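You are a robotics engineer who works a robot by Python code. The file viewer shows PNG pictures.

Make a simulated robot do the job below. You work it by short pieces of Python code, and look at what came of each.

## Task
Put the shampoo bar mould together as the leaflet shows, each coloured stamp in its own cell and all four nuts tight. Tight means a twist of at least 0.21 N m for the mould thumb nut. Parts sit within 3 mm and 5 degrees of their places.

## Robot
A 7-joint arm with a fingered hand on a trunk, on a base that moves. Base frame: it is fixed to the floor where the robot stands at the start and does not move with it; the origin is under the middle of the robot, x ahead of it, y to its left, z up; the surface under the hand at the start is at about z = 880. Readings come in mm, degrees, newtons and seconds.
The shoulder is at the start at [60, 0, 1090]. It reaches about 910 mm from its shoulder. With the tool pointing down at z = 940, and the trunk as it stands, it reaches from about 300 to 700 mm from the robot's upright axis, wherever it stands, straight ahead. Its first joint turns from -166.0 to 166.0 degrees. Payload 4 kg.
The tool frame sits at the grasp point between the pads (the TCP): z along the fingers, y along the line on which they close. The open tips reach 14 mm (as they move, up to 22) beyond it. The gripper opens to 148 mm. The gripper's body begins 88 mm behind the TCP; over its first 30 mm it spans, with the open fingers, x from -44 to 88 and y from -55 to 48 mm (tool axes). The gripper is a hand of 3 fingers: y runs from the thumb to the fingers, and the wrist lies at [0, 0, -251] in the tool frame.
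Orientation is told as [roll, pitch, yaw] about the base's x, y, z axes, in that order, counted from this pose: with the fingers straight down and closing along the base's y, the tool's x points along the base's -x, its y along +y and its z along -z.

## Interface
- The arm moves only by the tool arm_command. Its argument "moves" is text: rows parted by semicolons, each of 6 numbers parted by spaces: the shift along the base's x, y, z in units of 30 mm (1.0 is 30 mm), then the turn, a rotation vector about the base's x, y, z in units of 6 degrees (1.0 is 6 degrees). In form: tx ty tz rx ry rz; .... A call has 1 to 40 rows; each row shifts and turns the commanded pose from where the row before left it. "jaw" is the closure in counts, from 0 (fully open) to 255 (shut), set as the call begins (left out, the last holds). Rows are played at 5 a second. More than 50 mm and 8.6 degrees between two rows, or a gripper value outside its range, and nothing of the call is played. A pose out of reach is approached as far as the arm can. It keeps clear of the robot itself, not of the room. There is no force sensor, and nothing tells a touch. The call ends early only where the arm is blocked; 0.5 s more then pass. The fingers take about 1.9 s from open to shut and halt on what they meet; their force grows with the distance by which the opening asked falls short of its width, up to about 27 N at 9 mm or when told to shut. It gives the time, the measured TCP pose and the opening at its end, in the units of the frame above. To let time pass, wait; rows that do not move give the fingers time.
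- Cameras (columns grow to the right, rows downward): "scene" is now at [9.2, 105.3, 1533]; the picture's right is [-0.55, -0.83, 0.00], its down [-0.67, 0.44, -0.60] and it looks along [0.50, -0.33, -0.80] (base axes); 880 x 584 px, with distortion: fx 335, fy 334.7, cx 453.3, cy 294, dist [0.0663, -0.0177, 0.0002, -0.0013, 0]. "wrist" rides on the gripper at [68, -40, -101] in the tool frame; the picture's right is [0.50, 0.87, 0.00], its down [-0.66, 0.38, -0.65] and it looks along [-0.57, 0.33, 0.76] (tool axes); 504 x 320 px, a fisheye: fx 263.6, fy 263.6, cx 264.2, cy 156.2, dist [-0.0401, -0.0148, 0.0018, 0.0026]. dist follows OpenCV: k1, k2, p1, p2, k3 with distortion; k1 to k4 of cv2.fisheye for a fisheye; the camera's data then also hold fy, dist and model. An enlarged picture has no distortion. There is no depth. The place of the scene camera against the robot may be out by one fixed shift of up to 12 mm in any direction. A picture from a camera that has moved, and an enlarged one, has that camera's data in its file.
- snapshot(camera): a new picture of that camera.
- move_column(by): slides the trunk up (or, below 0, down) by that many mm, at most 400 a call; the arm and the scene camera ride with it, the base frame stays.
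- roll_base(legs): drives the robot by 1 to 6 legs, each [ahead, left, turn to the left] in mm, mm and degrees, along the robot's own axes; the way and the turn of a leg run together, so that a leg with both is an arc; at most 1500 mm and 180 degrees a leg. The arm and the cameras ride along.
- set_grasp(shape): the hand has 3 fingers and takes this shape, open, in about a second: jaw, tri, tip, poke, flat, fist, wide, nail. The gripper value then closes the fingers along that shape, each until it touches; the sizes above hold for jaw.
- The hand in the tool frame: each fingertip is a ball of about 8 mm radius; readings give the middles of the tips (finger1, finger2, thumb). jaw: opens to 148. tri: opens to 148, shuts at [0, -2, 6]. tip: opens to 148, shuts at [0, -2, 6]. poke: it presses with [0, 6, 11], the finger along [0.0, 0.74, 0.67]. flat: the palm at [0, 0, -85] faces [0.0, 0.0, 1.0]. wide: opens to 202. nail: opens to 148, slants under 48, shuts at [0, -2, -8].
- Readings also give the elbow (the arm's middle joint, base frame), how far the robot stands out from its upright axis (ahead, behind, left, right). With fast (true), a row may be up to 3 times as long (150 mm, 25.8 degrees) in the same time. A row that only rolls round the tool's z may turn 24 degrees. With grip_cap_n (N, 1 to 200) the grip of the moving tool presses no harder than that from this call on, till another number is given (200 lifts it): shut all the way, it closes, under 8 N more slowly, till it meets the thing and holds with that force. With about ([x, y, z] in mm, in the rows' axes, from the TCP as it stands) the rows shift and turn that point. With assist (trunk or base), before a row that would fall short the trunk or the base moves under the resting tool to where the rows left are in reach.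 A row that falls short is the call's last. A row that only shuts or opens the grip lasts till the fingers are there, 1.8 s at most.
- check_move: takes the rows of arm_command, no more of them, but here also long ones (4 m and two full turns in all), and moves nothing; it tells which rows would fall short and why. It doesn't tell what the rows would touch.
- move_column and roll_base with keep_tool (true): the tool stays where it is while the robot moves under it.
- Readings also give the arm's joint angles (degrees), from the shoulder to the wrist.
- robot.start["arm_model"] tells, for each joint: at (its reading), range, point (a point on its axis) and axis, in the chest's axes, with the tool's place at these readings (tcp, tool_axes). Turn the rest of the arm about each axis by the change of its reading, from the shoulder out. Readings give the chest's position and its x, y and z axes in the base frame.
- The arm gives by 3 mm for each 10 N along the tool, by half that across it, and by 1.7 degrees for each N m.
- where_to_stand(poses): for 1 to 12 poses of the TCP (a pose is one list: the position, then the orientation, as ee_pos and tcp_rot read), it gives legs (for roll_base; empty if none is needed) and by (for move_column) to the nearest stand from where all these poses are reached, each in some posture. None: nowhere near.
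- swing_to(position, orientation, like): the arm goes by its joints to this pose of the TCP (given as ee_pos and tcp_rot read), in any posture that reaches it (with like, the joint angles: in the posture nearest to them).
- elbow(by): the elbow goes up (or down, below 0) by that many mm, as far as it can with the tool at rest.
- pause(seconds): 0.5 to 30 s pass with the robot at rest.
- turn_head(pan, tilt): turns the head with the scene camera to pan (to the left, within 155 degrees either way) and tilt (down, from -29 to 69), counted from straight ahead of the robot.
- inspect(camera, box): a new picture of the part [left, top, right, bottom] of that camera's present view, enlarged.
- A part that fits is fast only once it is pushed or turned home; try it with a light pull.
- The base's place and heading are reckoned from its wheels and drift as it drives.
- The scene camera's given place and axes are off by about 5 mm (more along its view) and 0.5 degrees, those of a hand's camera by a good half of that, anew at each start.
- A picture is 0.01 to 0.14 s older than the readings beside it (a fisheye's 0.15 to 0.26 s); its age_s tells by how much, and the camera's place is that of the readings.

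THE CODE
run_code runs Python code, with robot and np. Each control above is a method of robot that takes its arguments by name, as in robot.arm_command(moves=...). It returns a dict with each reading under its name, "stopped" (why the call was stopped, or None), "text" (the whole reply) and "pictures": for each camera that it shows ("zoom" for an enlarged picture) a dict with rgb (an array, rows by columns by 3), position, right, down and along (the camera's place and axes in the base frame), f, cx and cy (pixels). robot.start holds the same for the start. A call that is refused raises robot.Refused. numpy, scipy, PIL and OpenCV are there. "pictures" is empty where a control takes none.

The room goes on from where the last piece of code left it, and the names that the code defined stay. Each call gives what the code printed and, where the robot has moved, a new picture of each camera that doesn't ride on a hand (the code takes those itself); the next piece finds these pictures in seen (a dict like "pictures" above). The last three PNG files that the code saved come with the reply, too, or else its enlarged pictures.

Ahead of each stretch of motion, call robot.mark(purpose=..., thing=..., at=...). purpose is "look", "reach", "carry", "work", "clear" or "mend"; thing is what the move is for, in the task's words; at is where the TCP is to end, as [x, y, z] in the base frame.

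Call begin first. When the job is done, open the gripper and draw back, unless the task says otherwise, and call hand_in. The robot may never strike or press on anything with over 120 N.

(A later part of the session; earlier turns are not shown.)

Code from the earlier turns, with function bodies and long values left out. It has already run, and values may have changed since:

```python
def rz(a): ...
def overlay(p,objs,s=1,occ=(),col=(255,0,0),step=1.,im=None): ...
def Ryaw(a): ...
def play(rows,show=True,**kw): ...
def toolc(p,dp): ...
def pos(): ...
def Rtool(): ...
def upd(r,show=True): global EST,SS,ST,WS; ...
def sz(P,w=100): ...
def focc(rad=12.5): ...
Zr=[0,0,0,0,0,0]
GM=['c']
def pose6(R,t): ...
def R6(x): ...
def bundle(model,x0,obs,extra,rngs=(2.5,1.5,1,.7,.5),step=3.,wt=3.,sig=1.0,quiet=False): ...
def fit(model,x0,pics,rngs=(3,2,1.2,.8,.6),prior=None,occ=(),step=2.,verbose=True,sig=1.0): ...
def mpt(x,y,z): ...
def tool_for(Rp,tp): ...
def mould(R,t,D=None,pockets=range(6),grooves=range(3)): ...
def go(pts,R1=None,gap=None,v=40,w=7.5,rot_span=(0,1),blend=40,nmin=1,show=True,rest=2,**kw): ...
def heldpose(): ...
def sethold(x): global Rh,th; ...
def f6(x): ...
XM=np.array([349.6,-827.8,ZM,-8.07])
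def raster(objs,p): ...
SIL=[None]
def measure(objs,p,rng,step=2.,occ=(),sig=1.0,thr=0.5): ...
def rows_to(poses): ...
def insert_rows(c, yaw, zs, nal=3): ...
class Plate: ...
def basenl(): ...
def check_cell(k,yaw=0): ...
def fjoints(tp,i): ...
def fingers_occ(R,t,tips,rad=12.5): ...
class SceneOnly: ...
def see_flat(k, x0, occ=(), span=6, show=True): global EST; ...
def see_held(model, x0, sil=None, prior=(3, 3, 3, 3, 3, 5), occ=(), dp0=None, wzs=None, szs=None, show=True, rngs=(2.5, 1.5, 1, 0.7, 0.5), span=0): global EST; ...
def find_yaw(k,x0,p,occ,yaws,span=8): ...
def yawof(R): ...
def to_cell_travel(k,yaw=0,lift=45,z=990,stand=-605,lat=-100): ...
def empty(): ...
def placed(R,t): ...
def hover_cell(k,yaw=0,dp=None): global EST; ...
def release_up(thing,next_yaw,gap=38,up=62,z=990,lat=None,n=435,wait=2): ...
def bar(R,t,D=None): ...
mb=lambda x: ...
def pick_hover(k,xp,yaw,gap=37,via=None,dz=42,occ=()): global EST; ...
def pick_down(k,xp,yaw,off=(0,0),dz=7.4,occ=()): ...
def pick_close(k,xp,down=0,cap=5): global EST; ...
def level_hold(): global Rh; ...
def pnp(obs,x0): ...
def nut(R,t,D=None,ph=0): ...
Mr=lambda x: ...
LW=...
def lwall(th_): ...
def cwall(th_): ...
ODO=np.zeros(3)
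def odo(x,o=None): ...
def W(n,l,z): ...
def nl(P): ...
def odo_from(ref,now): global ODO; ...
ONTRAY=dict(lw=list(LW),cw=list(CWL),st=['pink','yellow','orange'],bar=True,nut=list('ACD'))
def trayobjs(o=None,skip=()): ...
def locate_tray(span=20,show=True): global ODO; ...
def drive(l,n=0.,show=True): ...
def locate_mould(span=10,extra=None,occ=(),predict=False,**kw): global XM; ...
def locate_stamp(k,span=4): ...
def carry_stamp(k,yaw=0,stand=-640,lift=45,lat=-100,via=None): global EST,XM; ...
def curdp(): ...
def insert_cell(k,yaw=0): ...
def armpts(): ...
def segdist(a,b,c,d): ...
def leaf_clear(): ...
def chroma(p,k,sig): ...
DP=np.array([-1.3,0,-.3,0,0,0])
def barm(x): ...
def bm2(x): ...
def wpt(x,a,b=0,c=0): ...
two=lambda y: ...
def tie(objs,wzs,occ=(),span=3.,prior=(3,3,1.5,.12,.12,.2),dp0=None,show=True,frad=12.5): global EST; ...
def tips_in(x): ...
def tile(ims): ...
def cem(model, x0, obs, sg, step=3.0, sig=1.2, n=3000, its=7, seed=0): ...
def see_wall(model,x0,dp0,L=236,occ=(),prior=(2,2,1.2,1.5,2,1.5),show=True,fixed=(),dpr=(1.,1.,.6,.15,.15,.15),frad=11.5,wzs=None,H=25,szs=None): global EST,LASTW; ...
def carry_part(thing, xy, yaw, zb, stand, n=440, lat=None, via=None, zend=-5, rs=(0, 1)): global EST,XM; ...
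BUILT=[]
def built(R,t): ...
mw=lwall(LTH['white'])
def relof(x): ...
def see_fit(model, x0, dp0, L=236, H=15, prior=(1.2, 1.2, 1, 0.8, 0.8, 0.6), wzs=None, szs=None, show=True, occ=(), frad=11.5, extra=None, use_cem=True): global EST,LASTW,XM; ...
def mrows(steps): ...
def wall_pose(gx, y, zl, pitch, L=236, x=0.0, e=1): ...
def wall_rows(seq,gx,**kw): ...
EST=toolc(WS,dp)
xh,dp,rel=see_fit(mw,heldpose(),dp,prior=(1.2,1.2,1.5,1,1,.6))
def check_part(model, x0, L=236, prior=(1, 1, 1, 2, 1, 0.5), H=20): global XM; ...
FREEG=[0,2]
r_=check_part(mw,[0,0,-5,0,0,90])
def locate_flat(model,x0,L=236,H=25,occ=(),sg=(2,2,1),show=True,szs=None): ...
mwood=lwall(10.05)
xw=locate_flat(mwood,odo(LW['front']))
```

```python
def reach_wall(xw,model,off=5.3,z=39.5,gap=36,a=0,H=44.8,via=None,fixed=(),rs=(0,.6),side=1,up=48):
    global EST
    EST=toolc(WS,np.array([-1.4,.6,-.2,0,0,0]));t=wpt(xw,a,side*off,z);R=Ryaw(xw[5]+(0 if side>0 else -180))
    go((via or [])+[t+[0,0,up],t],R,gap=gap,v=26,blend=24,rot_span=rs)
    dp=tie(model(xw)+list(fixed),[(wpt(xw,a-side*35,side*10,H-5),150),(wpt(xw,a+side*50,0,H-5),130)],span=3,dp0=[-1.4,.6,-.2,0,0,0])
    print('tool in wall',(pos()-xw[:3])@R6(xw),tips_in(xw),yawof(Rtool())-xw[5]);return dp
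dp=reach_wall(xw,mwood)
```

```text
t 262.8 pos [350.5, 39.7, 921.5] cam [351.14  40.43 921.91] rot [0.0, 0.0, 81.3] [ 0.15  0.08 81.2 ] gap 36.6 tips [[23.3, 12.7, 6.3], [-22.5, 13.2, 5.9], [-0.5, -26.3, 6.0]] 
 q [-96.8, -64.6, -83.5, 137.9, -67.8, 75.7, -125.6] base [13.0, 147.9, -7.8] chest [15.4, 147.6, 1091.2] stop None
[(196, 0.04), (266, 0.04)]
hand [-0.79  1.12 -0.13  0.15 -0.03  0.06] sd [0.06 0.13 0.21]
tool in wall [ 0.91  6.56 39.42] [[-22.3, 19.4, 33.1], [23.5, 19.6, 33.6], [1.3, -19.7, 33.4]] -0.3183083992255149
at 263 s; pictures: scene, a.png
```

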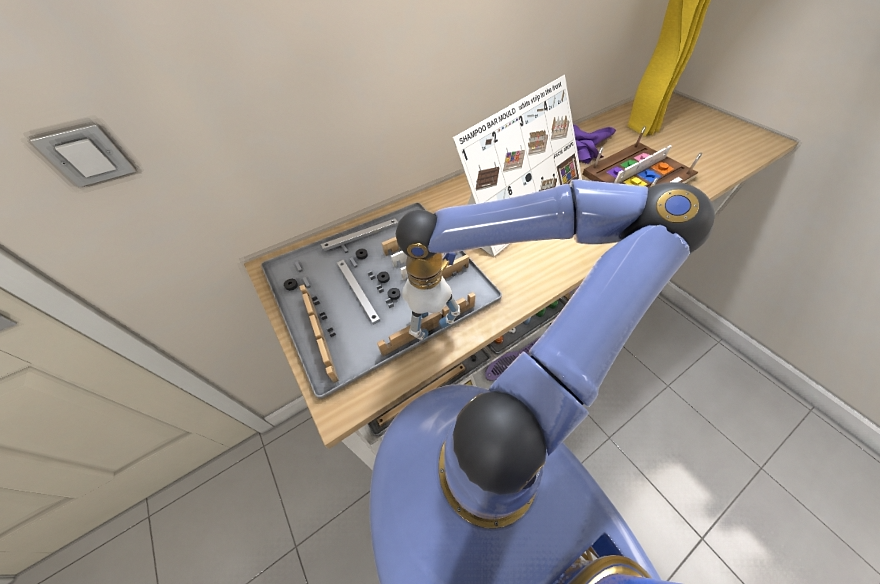

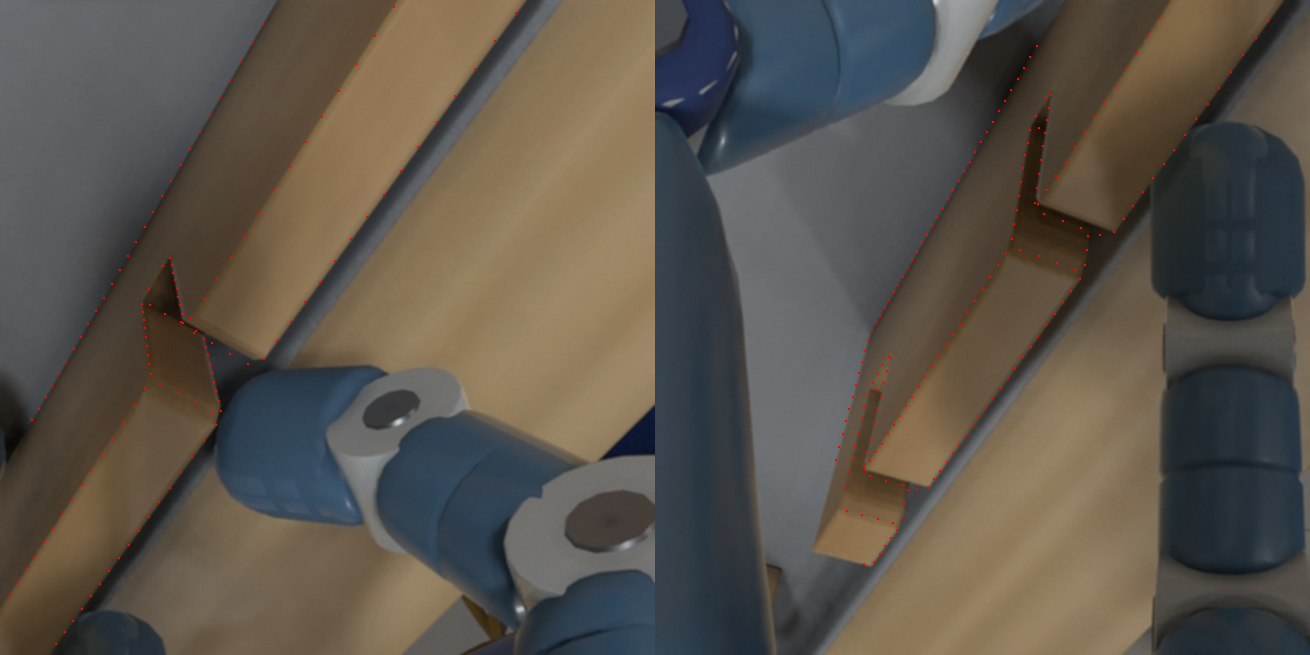

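```python
def close_wall(xw,off=4.8,a=0,side=1,cap=7.5):
    cur=(pos()-xw[:3])@R6(xw);d=R6(xw)@[a-cur[0],side*off-cur[1],0]
    play([np.r_[d,0,0,0],Zr,Zr,Zr,Zr],jaw=255,grip_cap_n=cap)
close_wall(xw);EST=toolc(WS,dp);sethold(xw);print(tips_in(xw))
ONTRAY['lw'].remove('front')
robot.mark(purpose='carry',thing='wooden long wall',at=list(map(float,pos()+[0,0,50])))
play([Zr]+[[0,0,d,0,0,0] for d in (2,6,11,14,11,6)]+[Zr,Zr],jaw=255,grip_cap_n=12)
EST=toolc(WS,DP);xh,dp=see_wall(mwood,heldpose(),DP,prior=(2.5,2.5,1.2,2.5,3,1.5))
```

```text
t 264.3 pos [354.1, 39.1, 921.5] cam [352.33  38.35 921.1 ] rot [0.0, 0.0, 81.3] [ 0.19 -0.06 81.27] gap 12.6 tips [[14.1, 7.9, 6.0], [-8.0, 5.5, 6.9], [0.0, -17.6, 6.4]] 
 q [-96.9, -64.7, -83.7, 137.5, -67.9, 75.7, -126.0] base [13.0, 147.9, -7.8] chest [15.4, 147.6, 1091.2] stop None
[[-15.0, 13.1, 32.6], [7.1, 10.6, 31.8], [-1.0, -12.5, 32.2]]
t 266.2 pos [353.5, 39.4, 972.3] cam [353.26  39.97 972.  ] rot [0.0, 0.0, 81.3] [ 0.08 -0.04 81.31] gap 11.9 tips [[6.4, 6.3, 3.0], [-5.3, 6.0, 3.2], [0.3, -15.0, 6.2]] 
 q [-94.7, -62.5, -75.0, 134.3, -60.1, 81.0, -128.7] base [13.0, 147.9, -7.8] chest [15.5, 147.6, 1091.7] stop None
[(216, 0.02), (268, 0.03), (322, 0.02), (264, 0.04)]
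part [355.02  39.69 934.03   0.41   3.75  81.64] 
hand [-1.43  0.52  0.04  0.07  0.03 -0.09] in tool [ 0.38 -3.36 38.01] [-3.65  0.26 -0.42] 
tips in part [[-6.1, 11.9, 34.3], [5.6, 11.5, 34.2], [-0.1, -9.6, 32.5]]
at 266 s; pictures: scene, a.png, b.png
```

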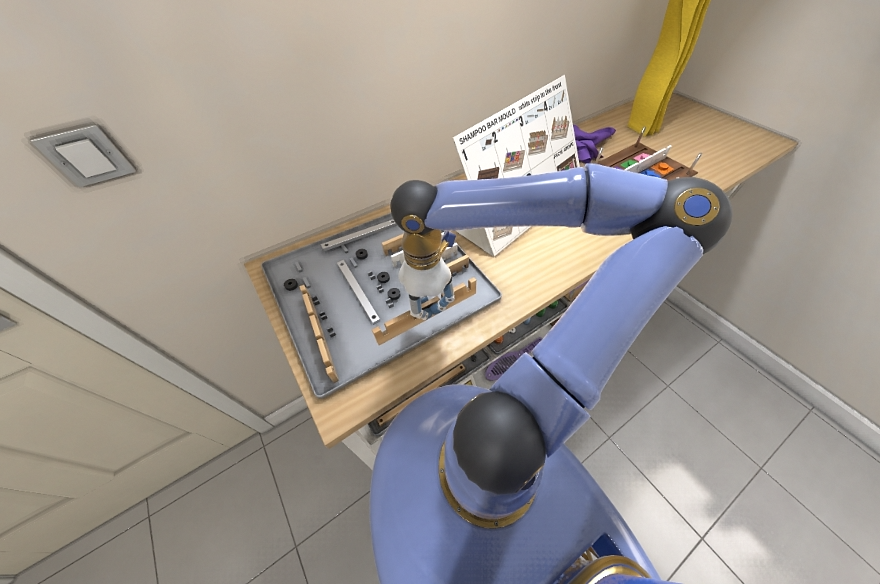

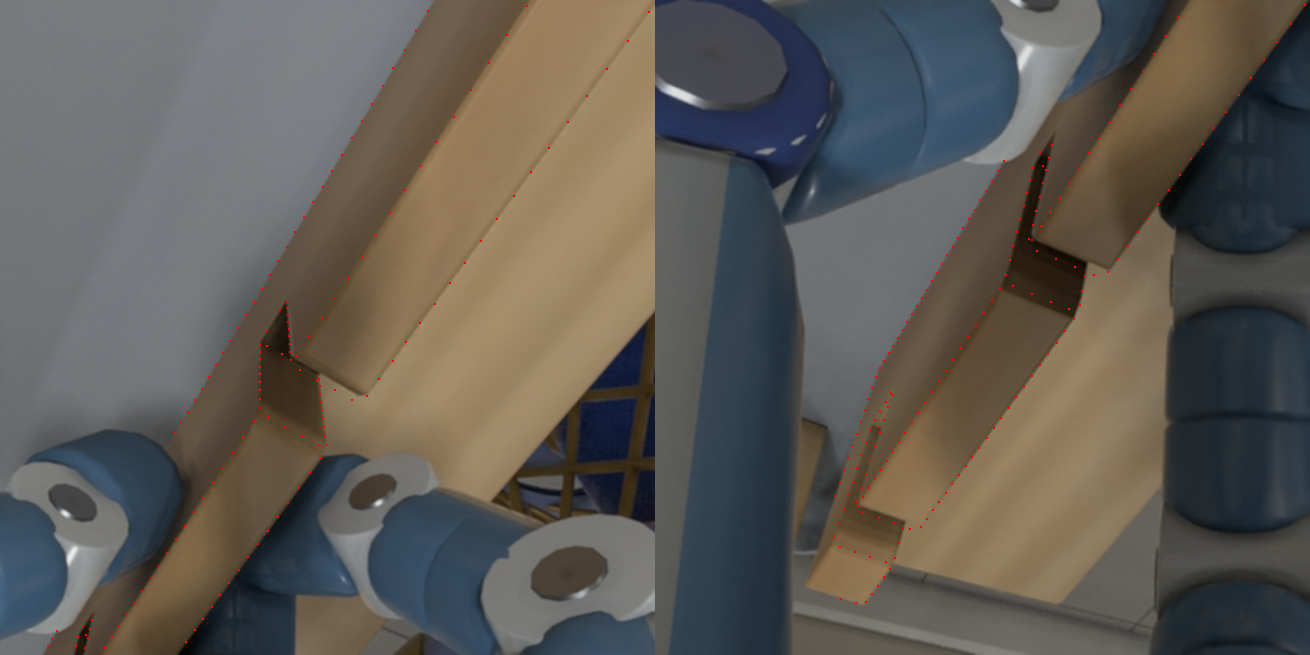

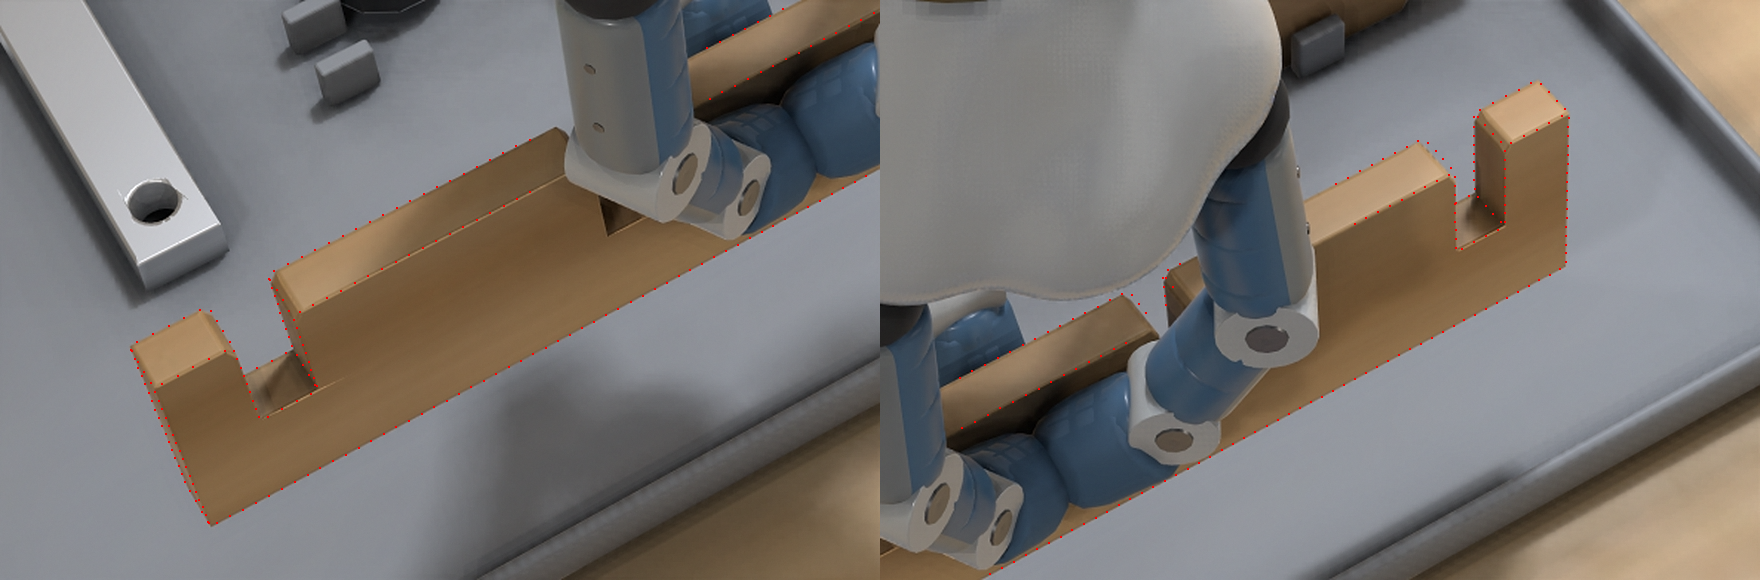

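```python
def arrive(model,L=236,H=25,**kw):
    global EST
    locate_mould(span=18,predict=True,occ=model(heldpose()),pockets=[],grooves=FREEG,extra=built)
    EST=toolc(WS,DP);return see_wall(model,heldpose(),DP,L=L,H=H,prior=(1.5,1.5,1,1,1,1),**kw)
carry_part('wooden long wall',(66,0),90,978,-665)
xh,dp=arrive(mwood)
```

```text
11.9 [[6.4, 6.3, 3.0], [-5.3, 6.0, 3.2], [0.3, -15.0, 6.2]] [-100.3, -62.1, -76.2, 117.6, -61.6, 85.4, -140.3]
t 273.1 pos [342.6, -800.0, 1015.8] cam [ 342.26 -797.51 1016.26] rot [-3.8, -0.1, 84.8] [-3.75  0.06 84.76] gap 11.4 tips [[6.4, 6.3, 3.0], [-4.6, 5.0, 4.7], [0.3, -15.0, 6.2]] 
 q [-100.2, -62.1, -76.1, 117.7, -61.6, 85.4, -140.2] base [-70.4, -658.4, -6.6] chest [-72.3, -656.2, 1091.2] stop None
mould [ 367.62 -815.94  899.49   -6.37] drift [-3.54 -3.94  1.79] robot at [   5.59 -655.85]
[(213, 0.05), (255, 0.04), (330, 0.03), (268, 0.08)]
part [ 347.13 -799.61  978.1    -0.55   -0.18   84.83] 
hand [-1.1  -1.07 -0.37  0.15 -0.03 -0.06] in tool [ 0.54 -3.54 38.09] [-3.54  0.61 -0.15] 
tips in part [[-6.2, 12.0, 34.4], [4.8, 10.6, 32.9], [-0.1, -9.5, 32.5]]
at 273 s; pictures: scene, c.png, a.png, b.png
```

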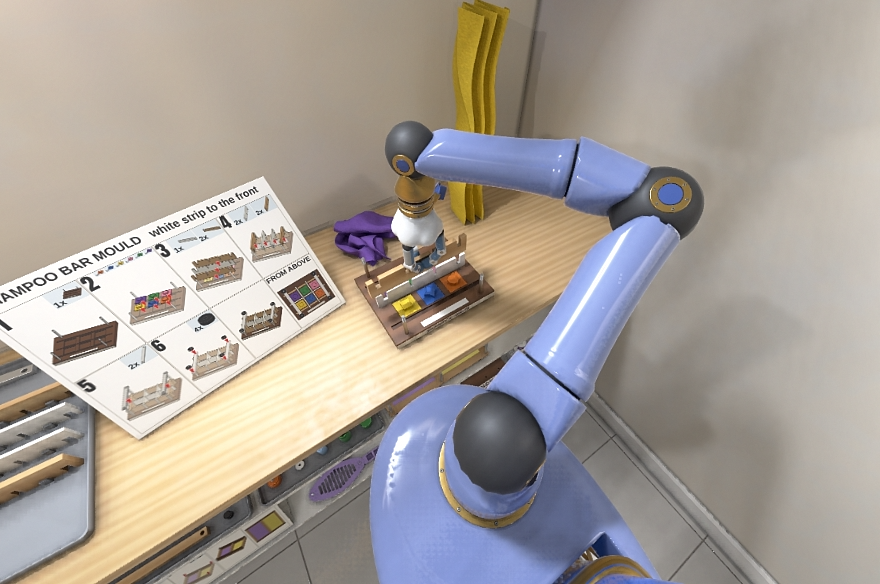

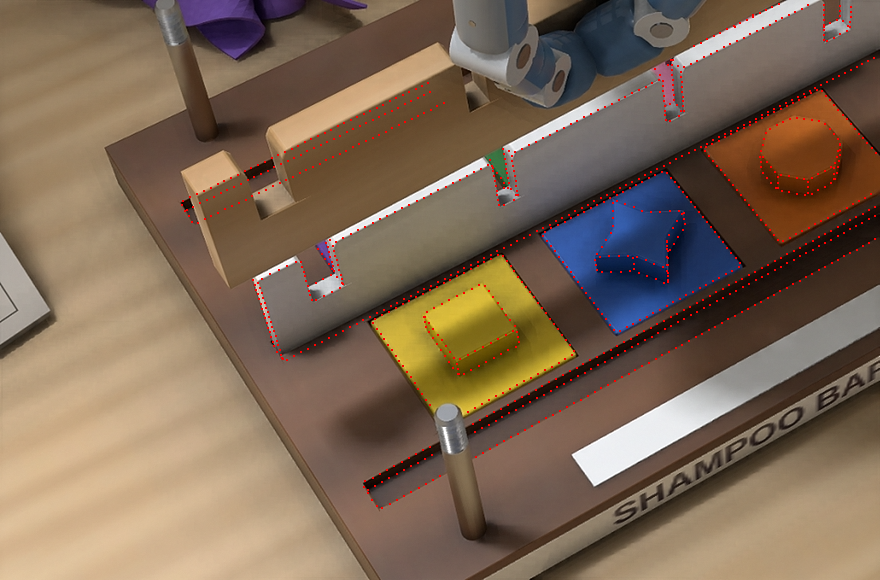

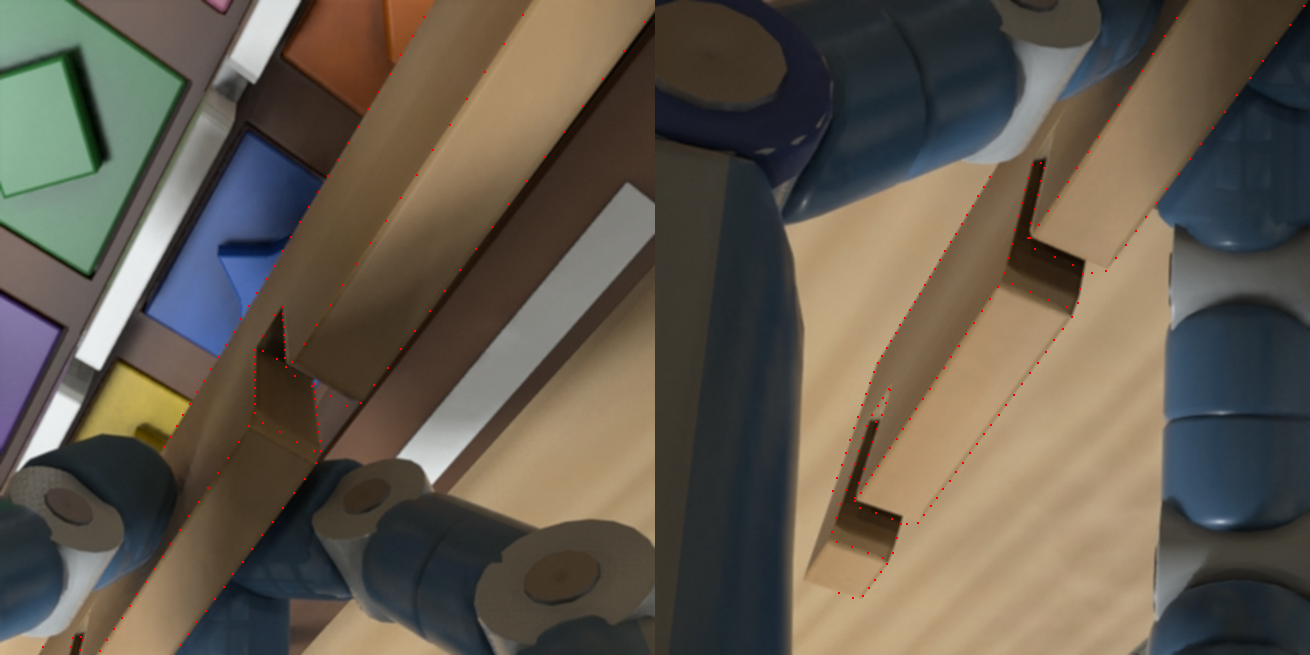

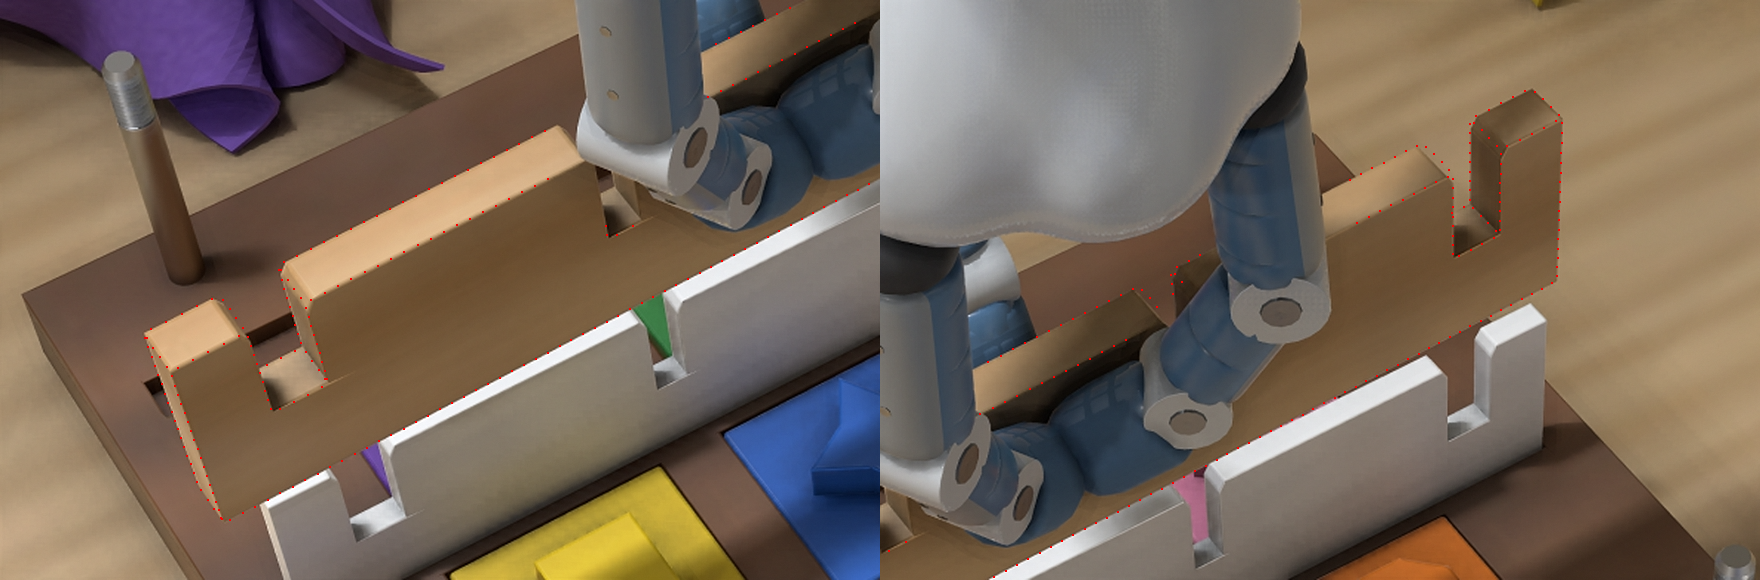

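```python
Rg,tg=tool_for(*wall_pose(66,-1.5,3.5,8))
go([tg+[0,0,62],tg],Rg,v=22,w=3,rot_span=(0,.7),blend=28)
EST=toolc(WS,dp);xh,dp,rel=see_fit(mwood,heldpose(),dp);leaf_clear()
```

```text
t 275.6 pos [430.3, -822.7, 944.2] cam [ 429.48 -822.83  944.7 ] rot [-3.6, 1.4, 83.2] [-3.73  1.4  83.2 ] gap 11.2 tips [[6.7, 4.8, 4.4], [-4.1, 4.7, 3.5], [0.3, -15.0, 6.2]] 
 q [-114.6, -67.5, -91.9, 103.9, -71.8, 80.9, -142.6] base [-70.4, -658.2, -6.6] chest [-72.3, -656.0, 1091.5] stop None
[(326, 0.07), (238, 0.04), (589, 0.08), (502, 0.09), (1741, 0.1)]
mould [ 367.46 -815.69  899.83   -6.36] hand [-2.43  0.47 -1.34  0.38  0.06  0.02] 
in tool [ 1.   -3.61 37.78] [-3.66  0.71 -0.66] 
in mould frame [65.93 -1.75  6.07 -1.77  0.04 90.21] ends [[65.5, 116.2, 2.44], [66.36, -119.69, 9.71]]
axis distance to leaflet: forearm 255 hand 180 camera 269
at 276 s; pictures: scene, a.png, b.png
```

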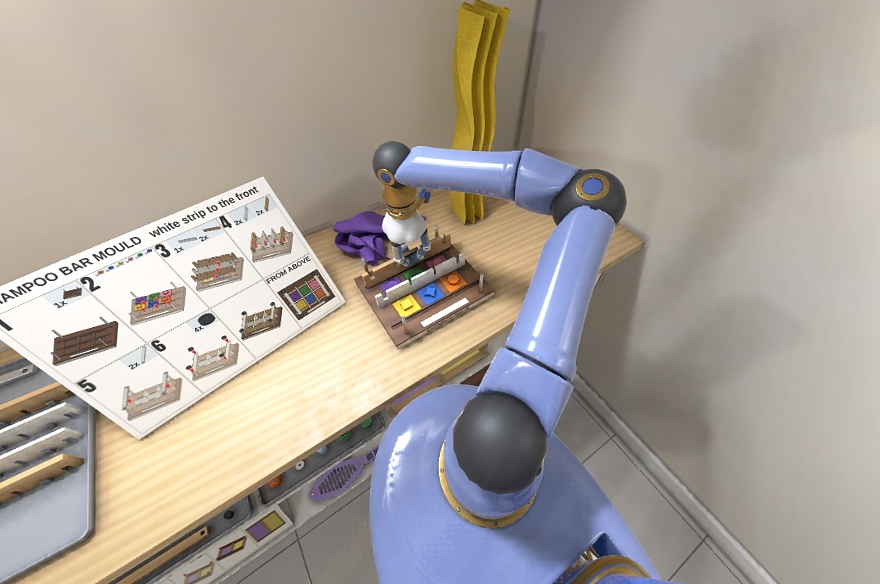

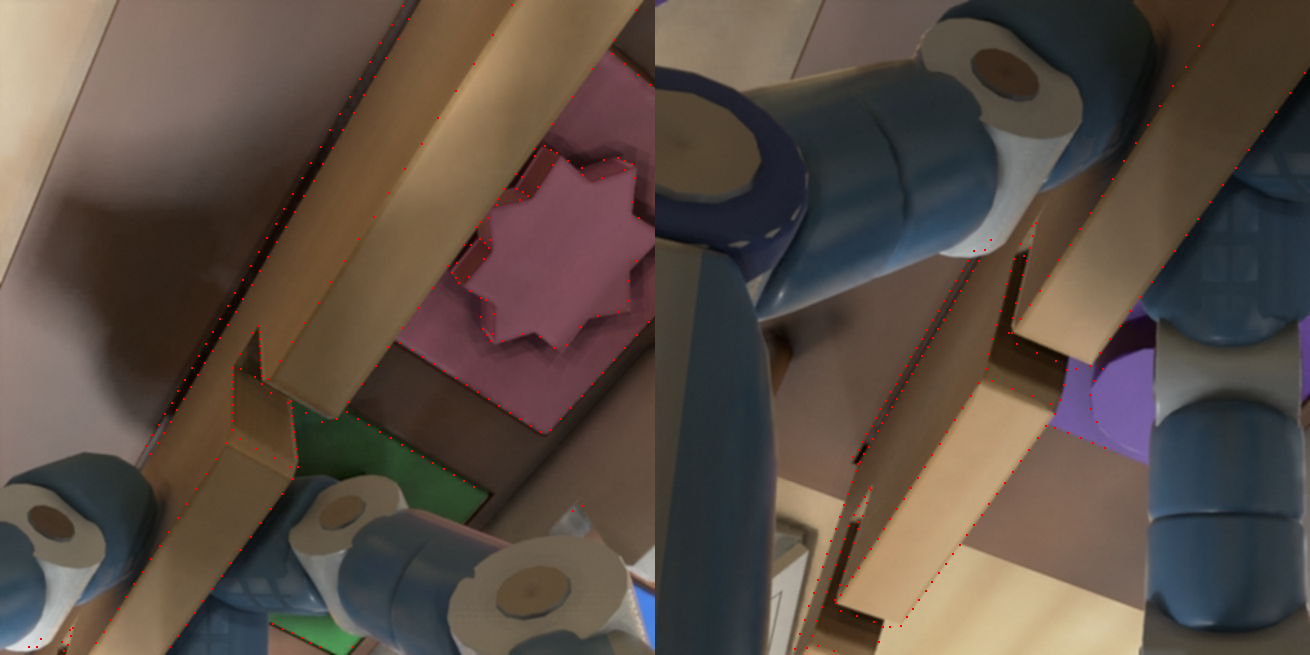

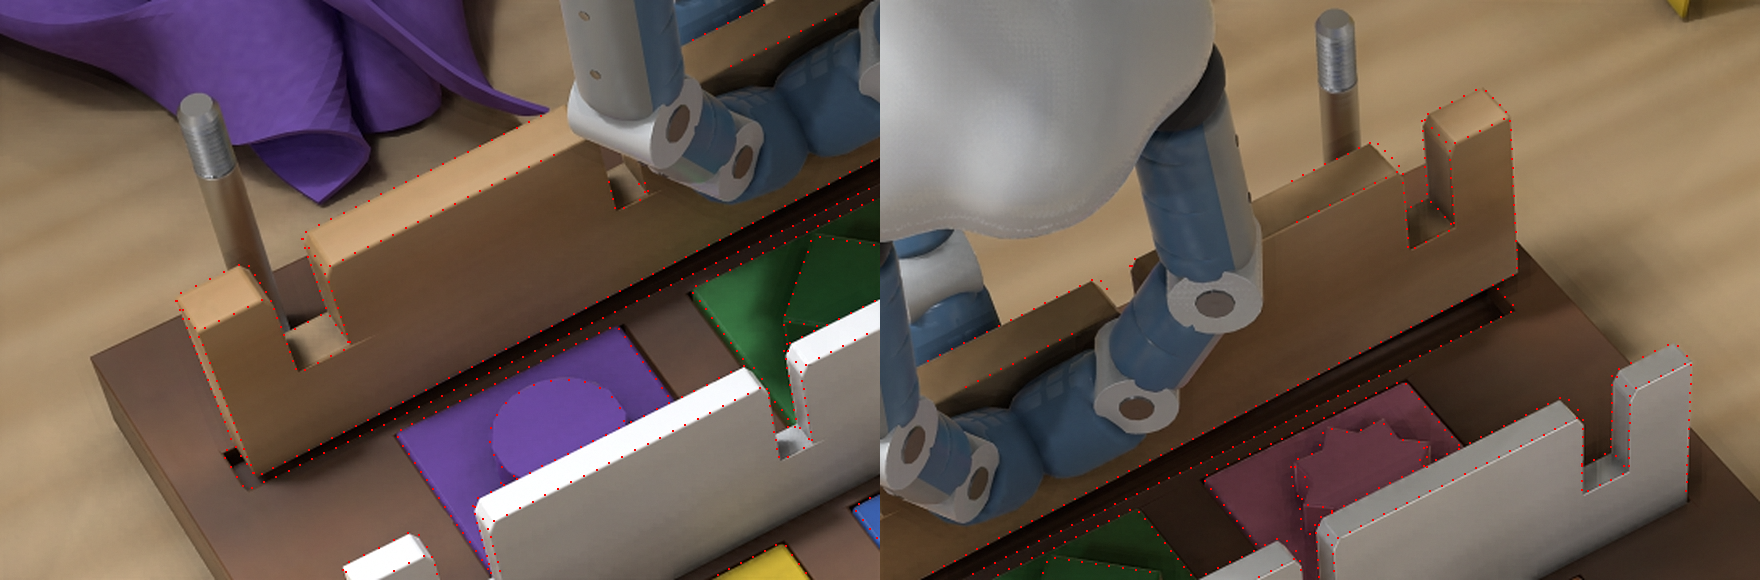

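```python
play(wall_rows([(0,-1.5,1.6,7.5),(0,-1.5,.4,7.5),(0,-1.5,-1,7.5),(0,-1.5,-2.2,7.5)],66)+[Zr,Zr])
EST=toolc(WS,dp);xh,dp,rel=see_fit(mwood,heldpose(),dp,prior=(1.2,1.2,1.2,1,1,.6))
```

```text
t 276.9 pos [430.1, -822.7, 939.9] cam [ 430.64 -821.58  938.94] rot [-3.6, 1.4, 83.2] [-3.73  1.37 83.25] gap 11.2 tips [[6.7, 4.8, 4.4], [-3.9, 5.0, 4.9], [0.3, -15.0, 6.2]] 
 q [-114.8, -67.8, -92.3, 104.0, -72.2, 80.6, -142.4] base [-70.4, -658.2, -6.6] chest [-72.4, -656.0, 1091.6] stop None
[(299, 0.08), (242, 0.06), (619, 0.08), (564, 0.08), (1749, 0.11)]
mould [ 367.4  -815.65  899.97   -6.35] hand [-2.73 -0.49  0.15  0.41  0.09 -0.05] 
in tool [ 0.58 -3.7  37.61] [-3.6  -0.26 -0.69] 
in mould frame [66.89 -0.95  1.83 -0.73  0.01 90.25] ends [[66.36, 117.04, 0.32], [67.41, -118.94, 3.34]]
at 277 s; pictures: scene, a.png, b.png
```

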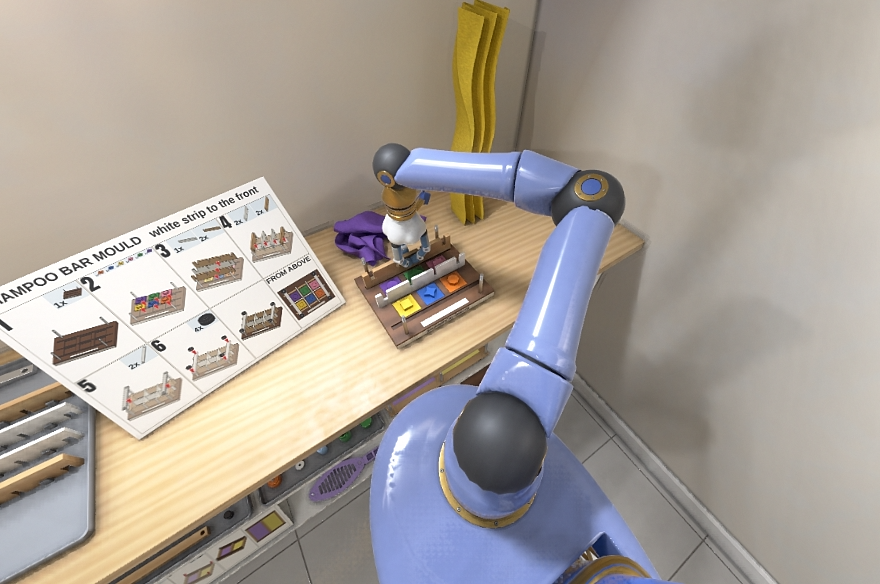

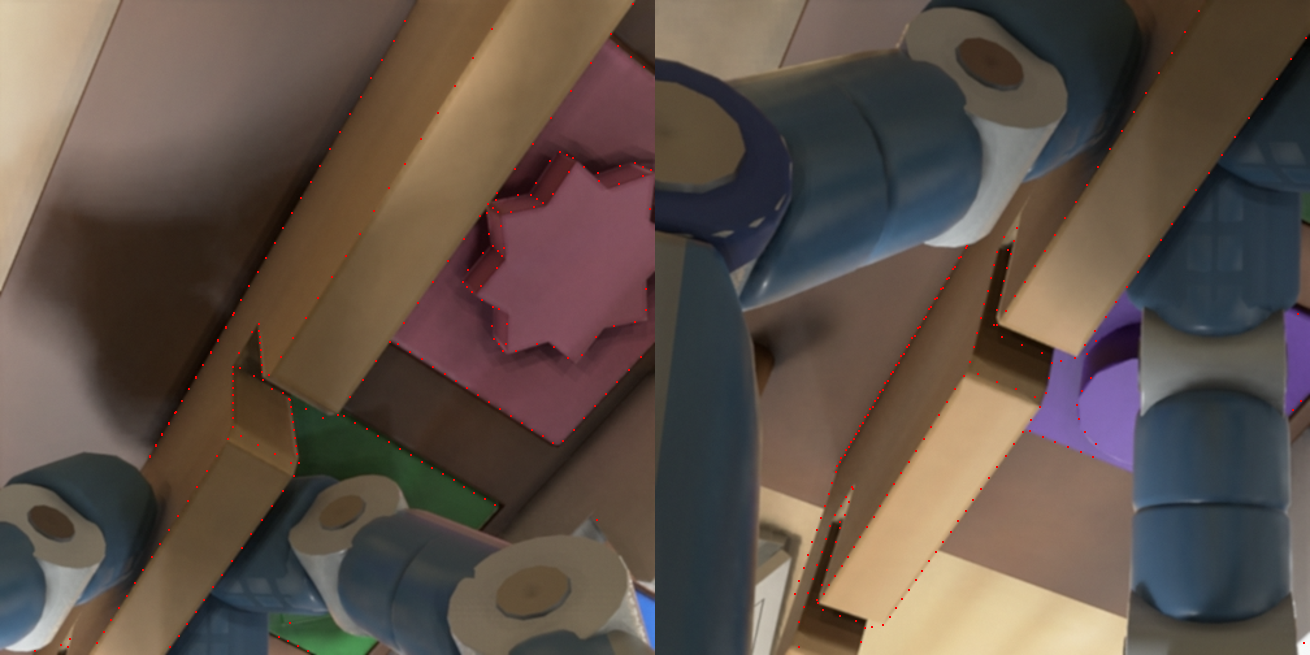

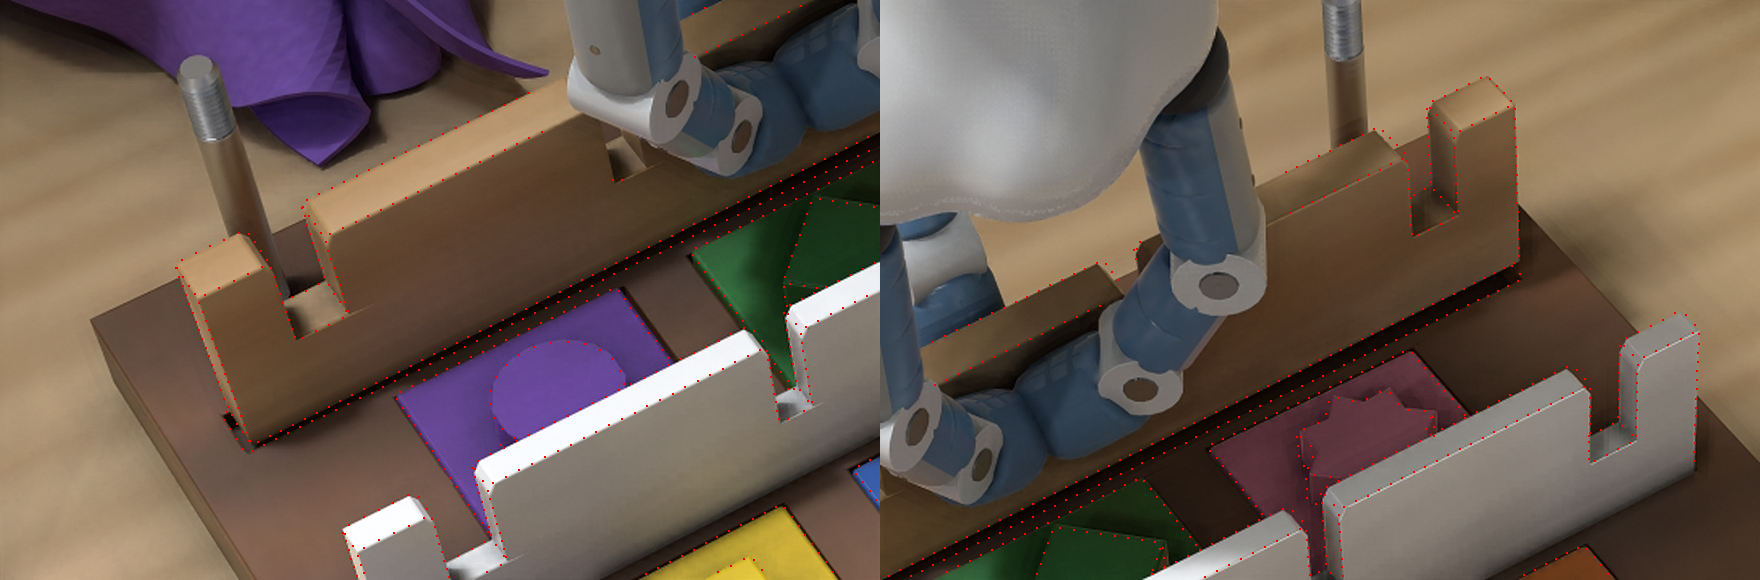

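```python
play(wall_rows([(0,-1.1,.3,3.6),(-.5,-1.1,-.2,4.6),(-.7,-1.1,-1,5.8),(-.7,-1.1,-2.2,7)],66)+[Zr,Zr])
EST=toolc(WS,dp);xh,dp,rel=see_fit(mwood,heldpose(),dp,prior=(1.2,1.2,1.2,1,1,.6))
```

```text
t 278.2 pos [427.6, -821.8, 939.4] cam [ 428.76 -821.67  939.65] rot [-3.6, 2.5, 83.3] [-3.48  2.46 83.15] gap 11.2 tips [[6.7, 4.8, 4.4], [-4.9, 4.7, 4.4], [0.3, -15.0, 6.2]] 
 q [-115.1, -67.2, -92.7, 104.7, -72.6, 80.7, -141.5] base [-70.4, -658.2, -6.6] chest [-72.4, -656.1, 1091.5] stop None
[(313, 0.07), (211, 0.02), (550, 0.11), (553, 0.1), (1694, 0.12)]
mould [ 367.39 -815.67  899.83   -6.36] hand [-2.74  0.5  -1.39  0.44 -0.06 -0.11] 
in tool [ 0.83 -3.96 37.59] [-3.21  0.25 -0.09] 
in mould frame [65.1  -1.17  1.2  -2.26 -0.25 89.49] ends [[66.15, 116.73, -3.45], [64.04, -119.08, 5.86]]
at 278 s; pictures: scene, a.png, b.png
```

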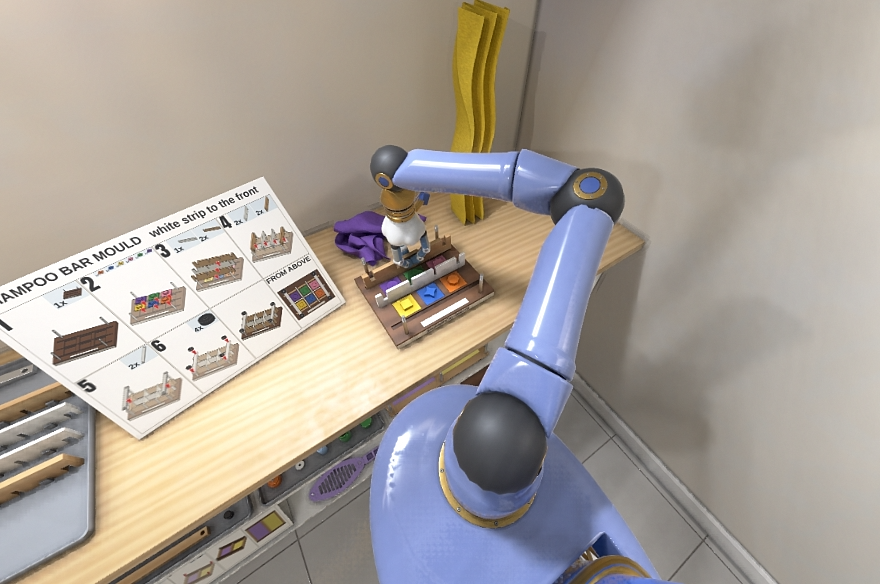

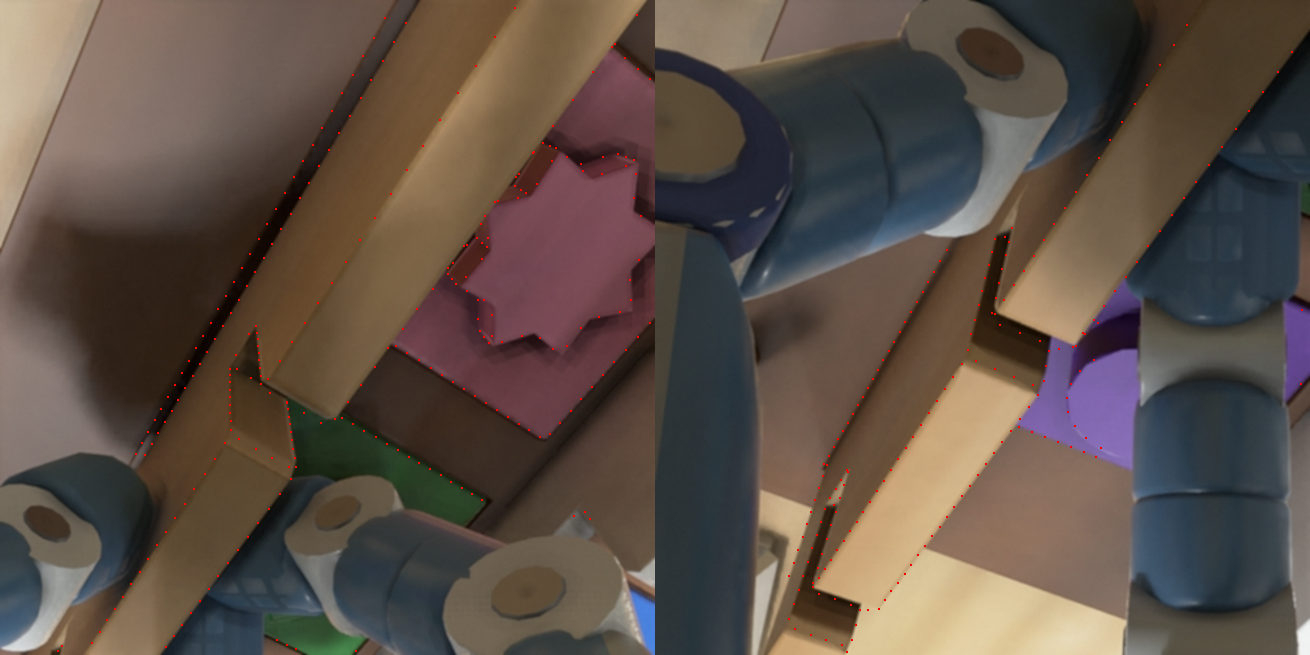

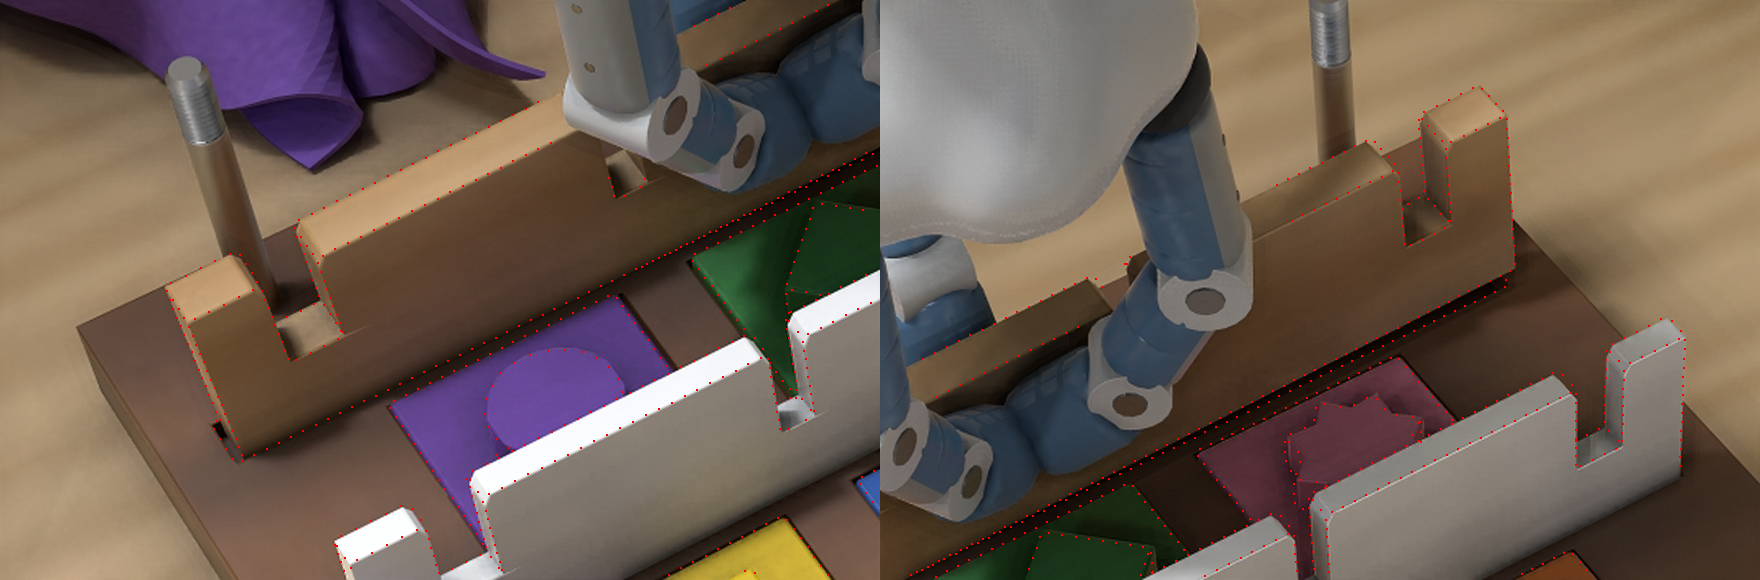

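```python
play(wall_rows([(-.2,-.3,-3.8,8.6),(-.2,.6,-4.2,7.5),(-.2,.6,-4.4,5.8),(-.2,.6,-4.5,4),(-.2,.4,-4.7,2.4),(-.2,.2,-5,1),(-.2,0,-5.2,0)],66)+[Zr,Zr])
EST=toolc(WS,dp);xh,dp,rel=see_fit(mwood,heldpose(),dp,prior=(1.2,1.2,1.5,1,1,.6))
```

```text
t 280.1 pos [427.5, -822.1, 933.7] cam [ 428.18 -821.01  932.21] rot [-3.3, 0.3, 83.7] [-3.31  0.32 83.51] gap 11.2 tips [[6.7, 4.8, 4.4], [-4.9, 4.9, 4.3], [0.3, -15.0, 6.2]] 
 q [-114.5, -68.6, -92.6, 104.1, -72.0, 80.0, -143.1] base [-70.3, -658.2, -6.6] chest [-72.3, -656.0, 1091.5] stop None
[(264, 0.08), (193, 0.04), (541, 0.09), (536, 0.09), (1609, 0.11)]
mould [ 367.43 -815.66  899.81   -6.35] hand [-1.59 -0.21  0.34  0.44 -0.06 -0.07] 
in tool [ 0.82 -3.95 37.48] [-3.35  0.21 -0.27] 
in mould frame [65.51  0.27 -4.44 -0.1   0.04 90.06] ends [[65.4, 118.27, -4.64], [65.62, -117.73, -4.25]]
at 280 s; pictures: scene, a.png, b.png
```

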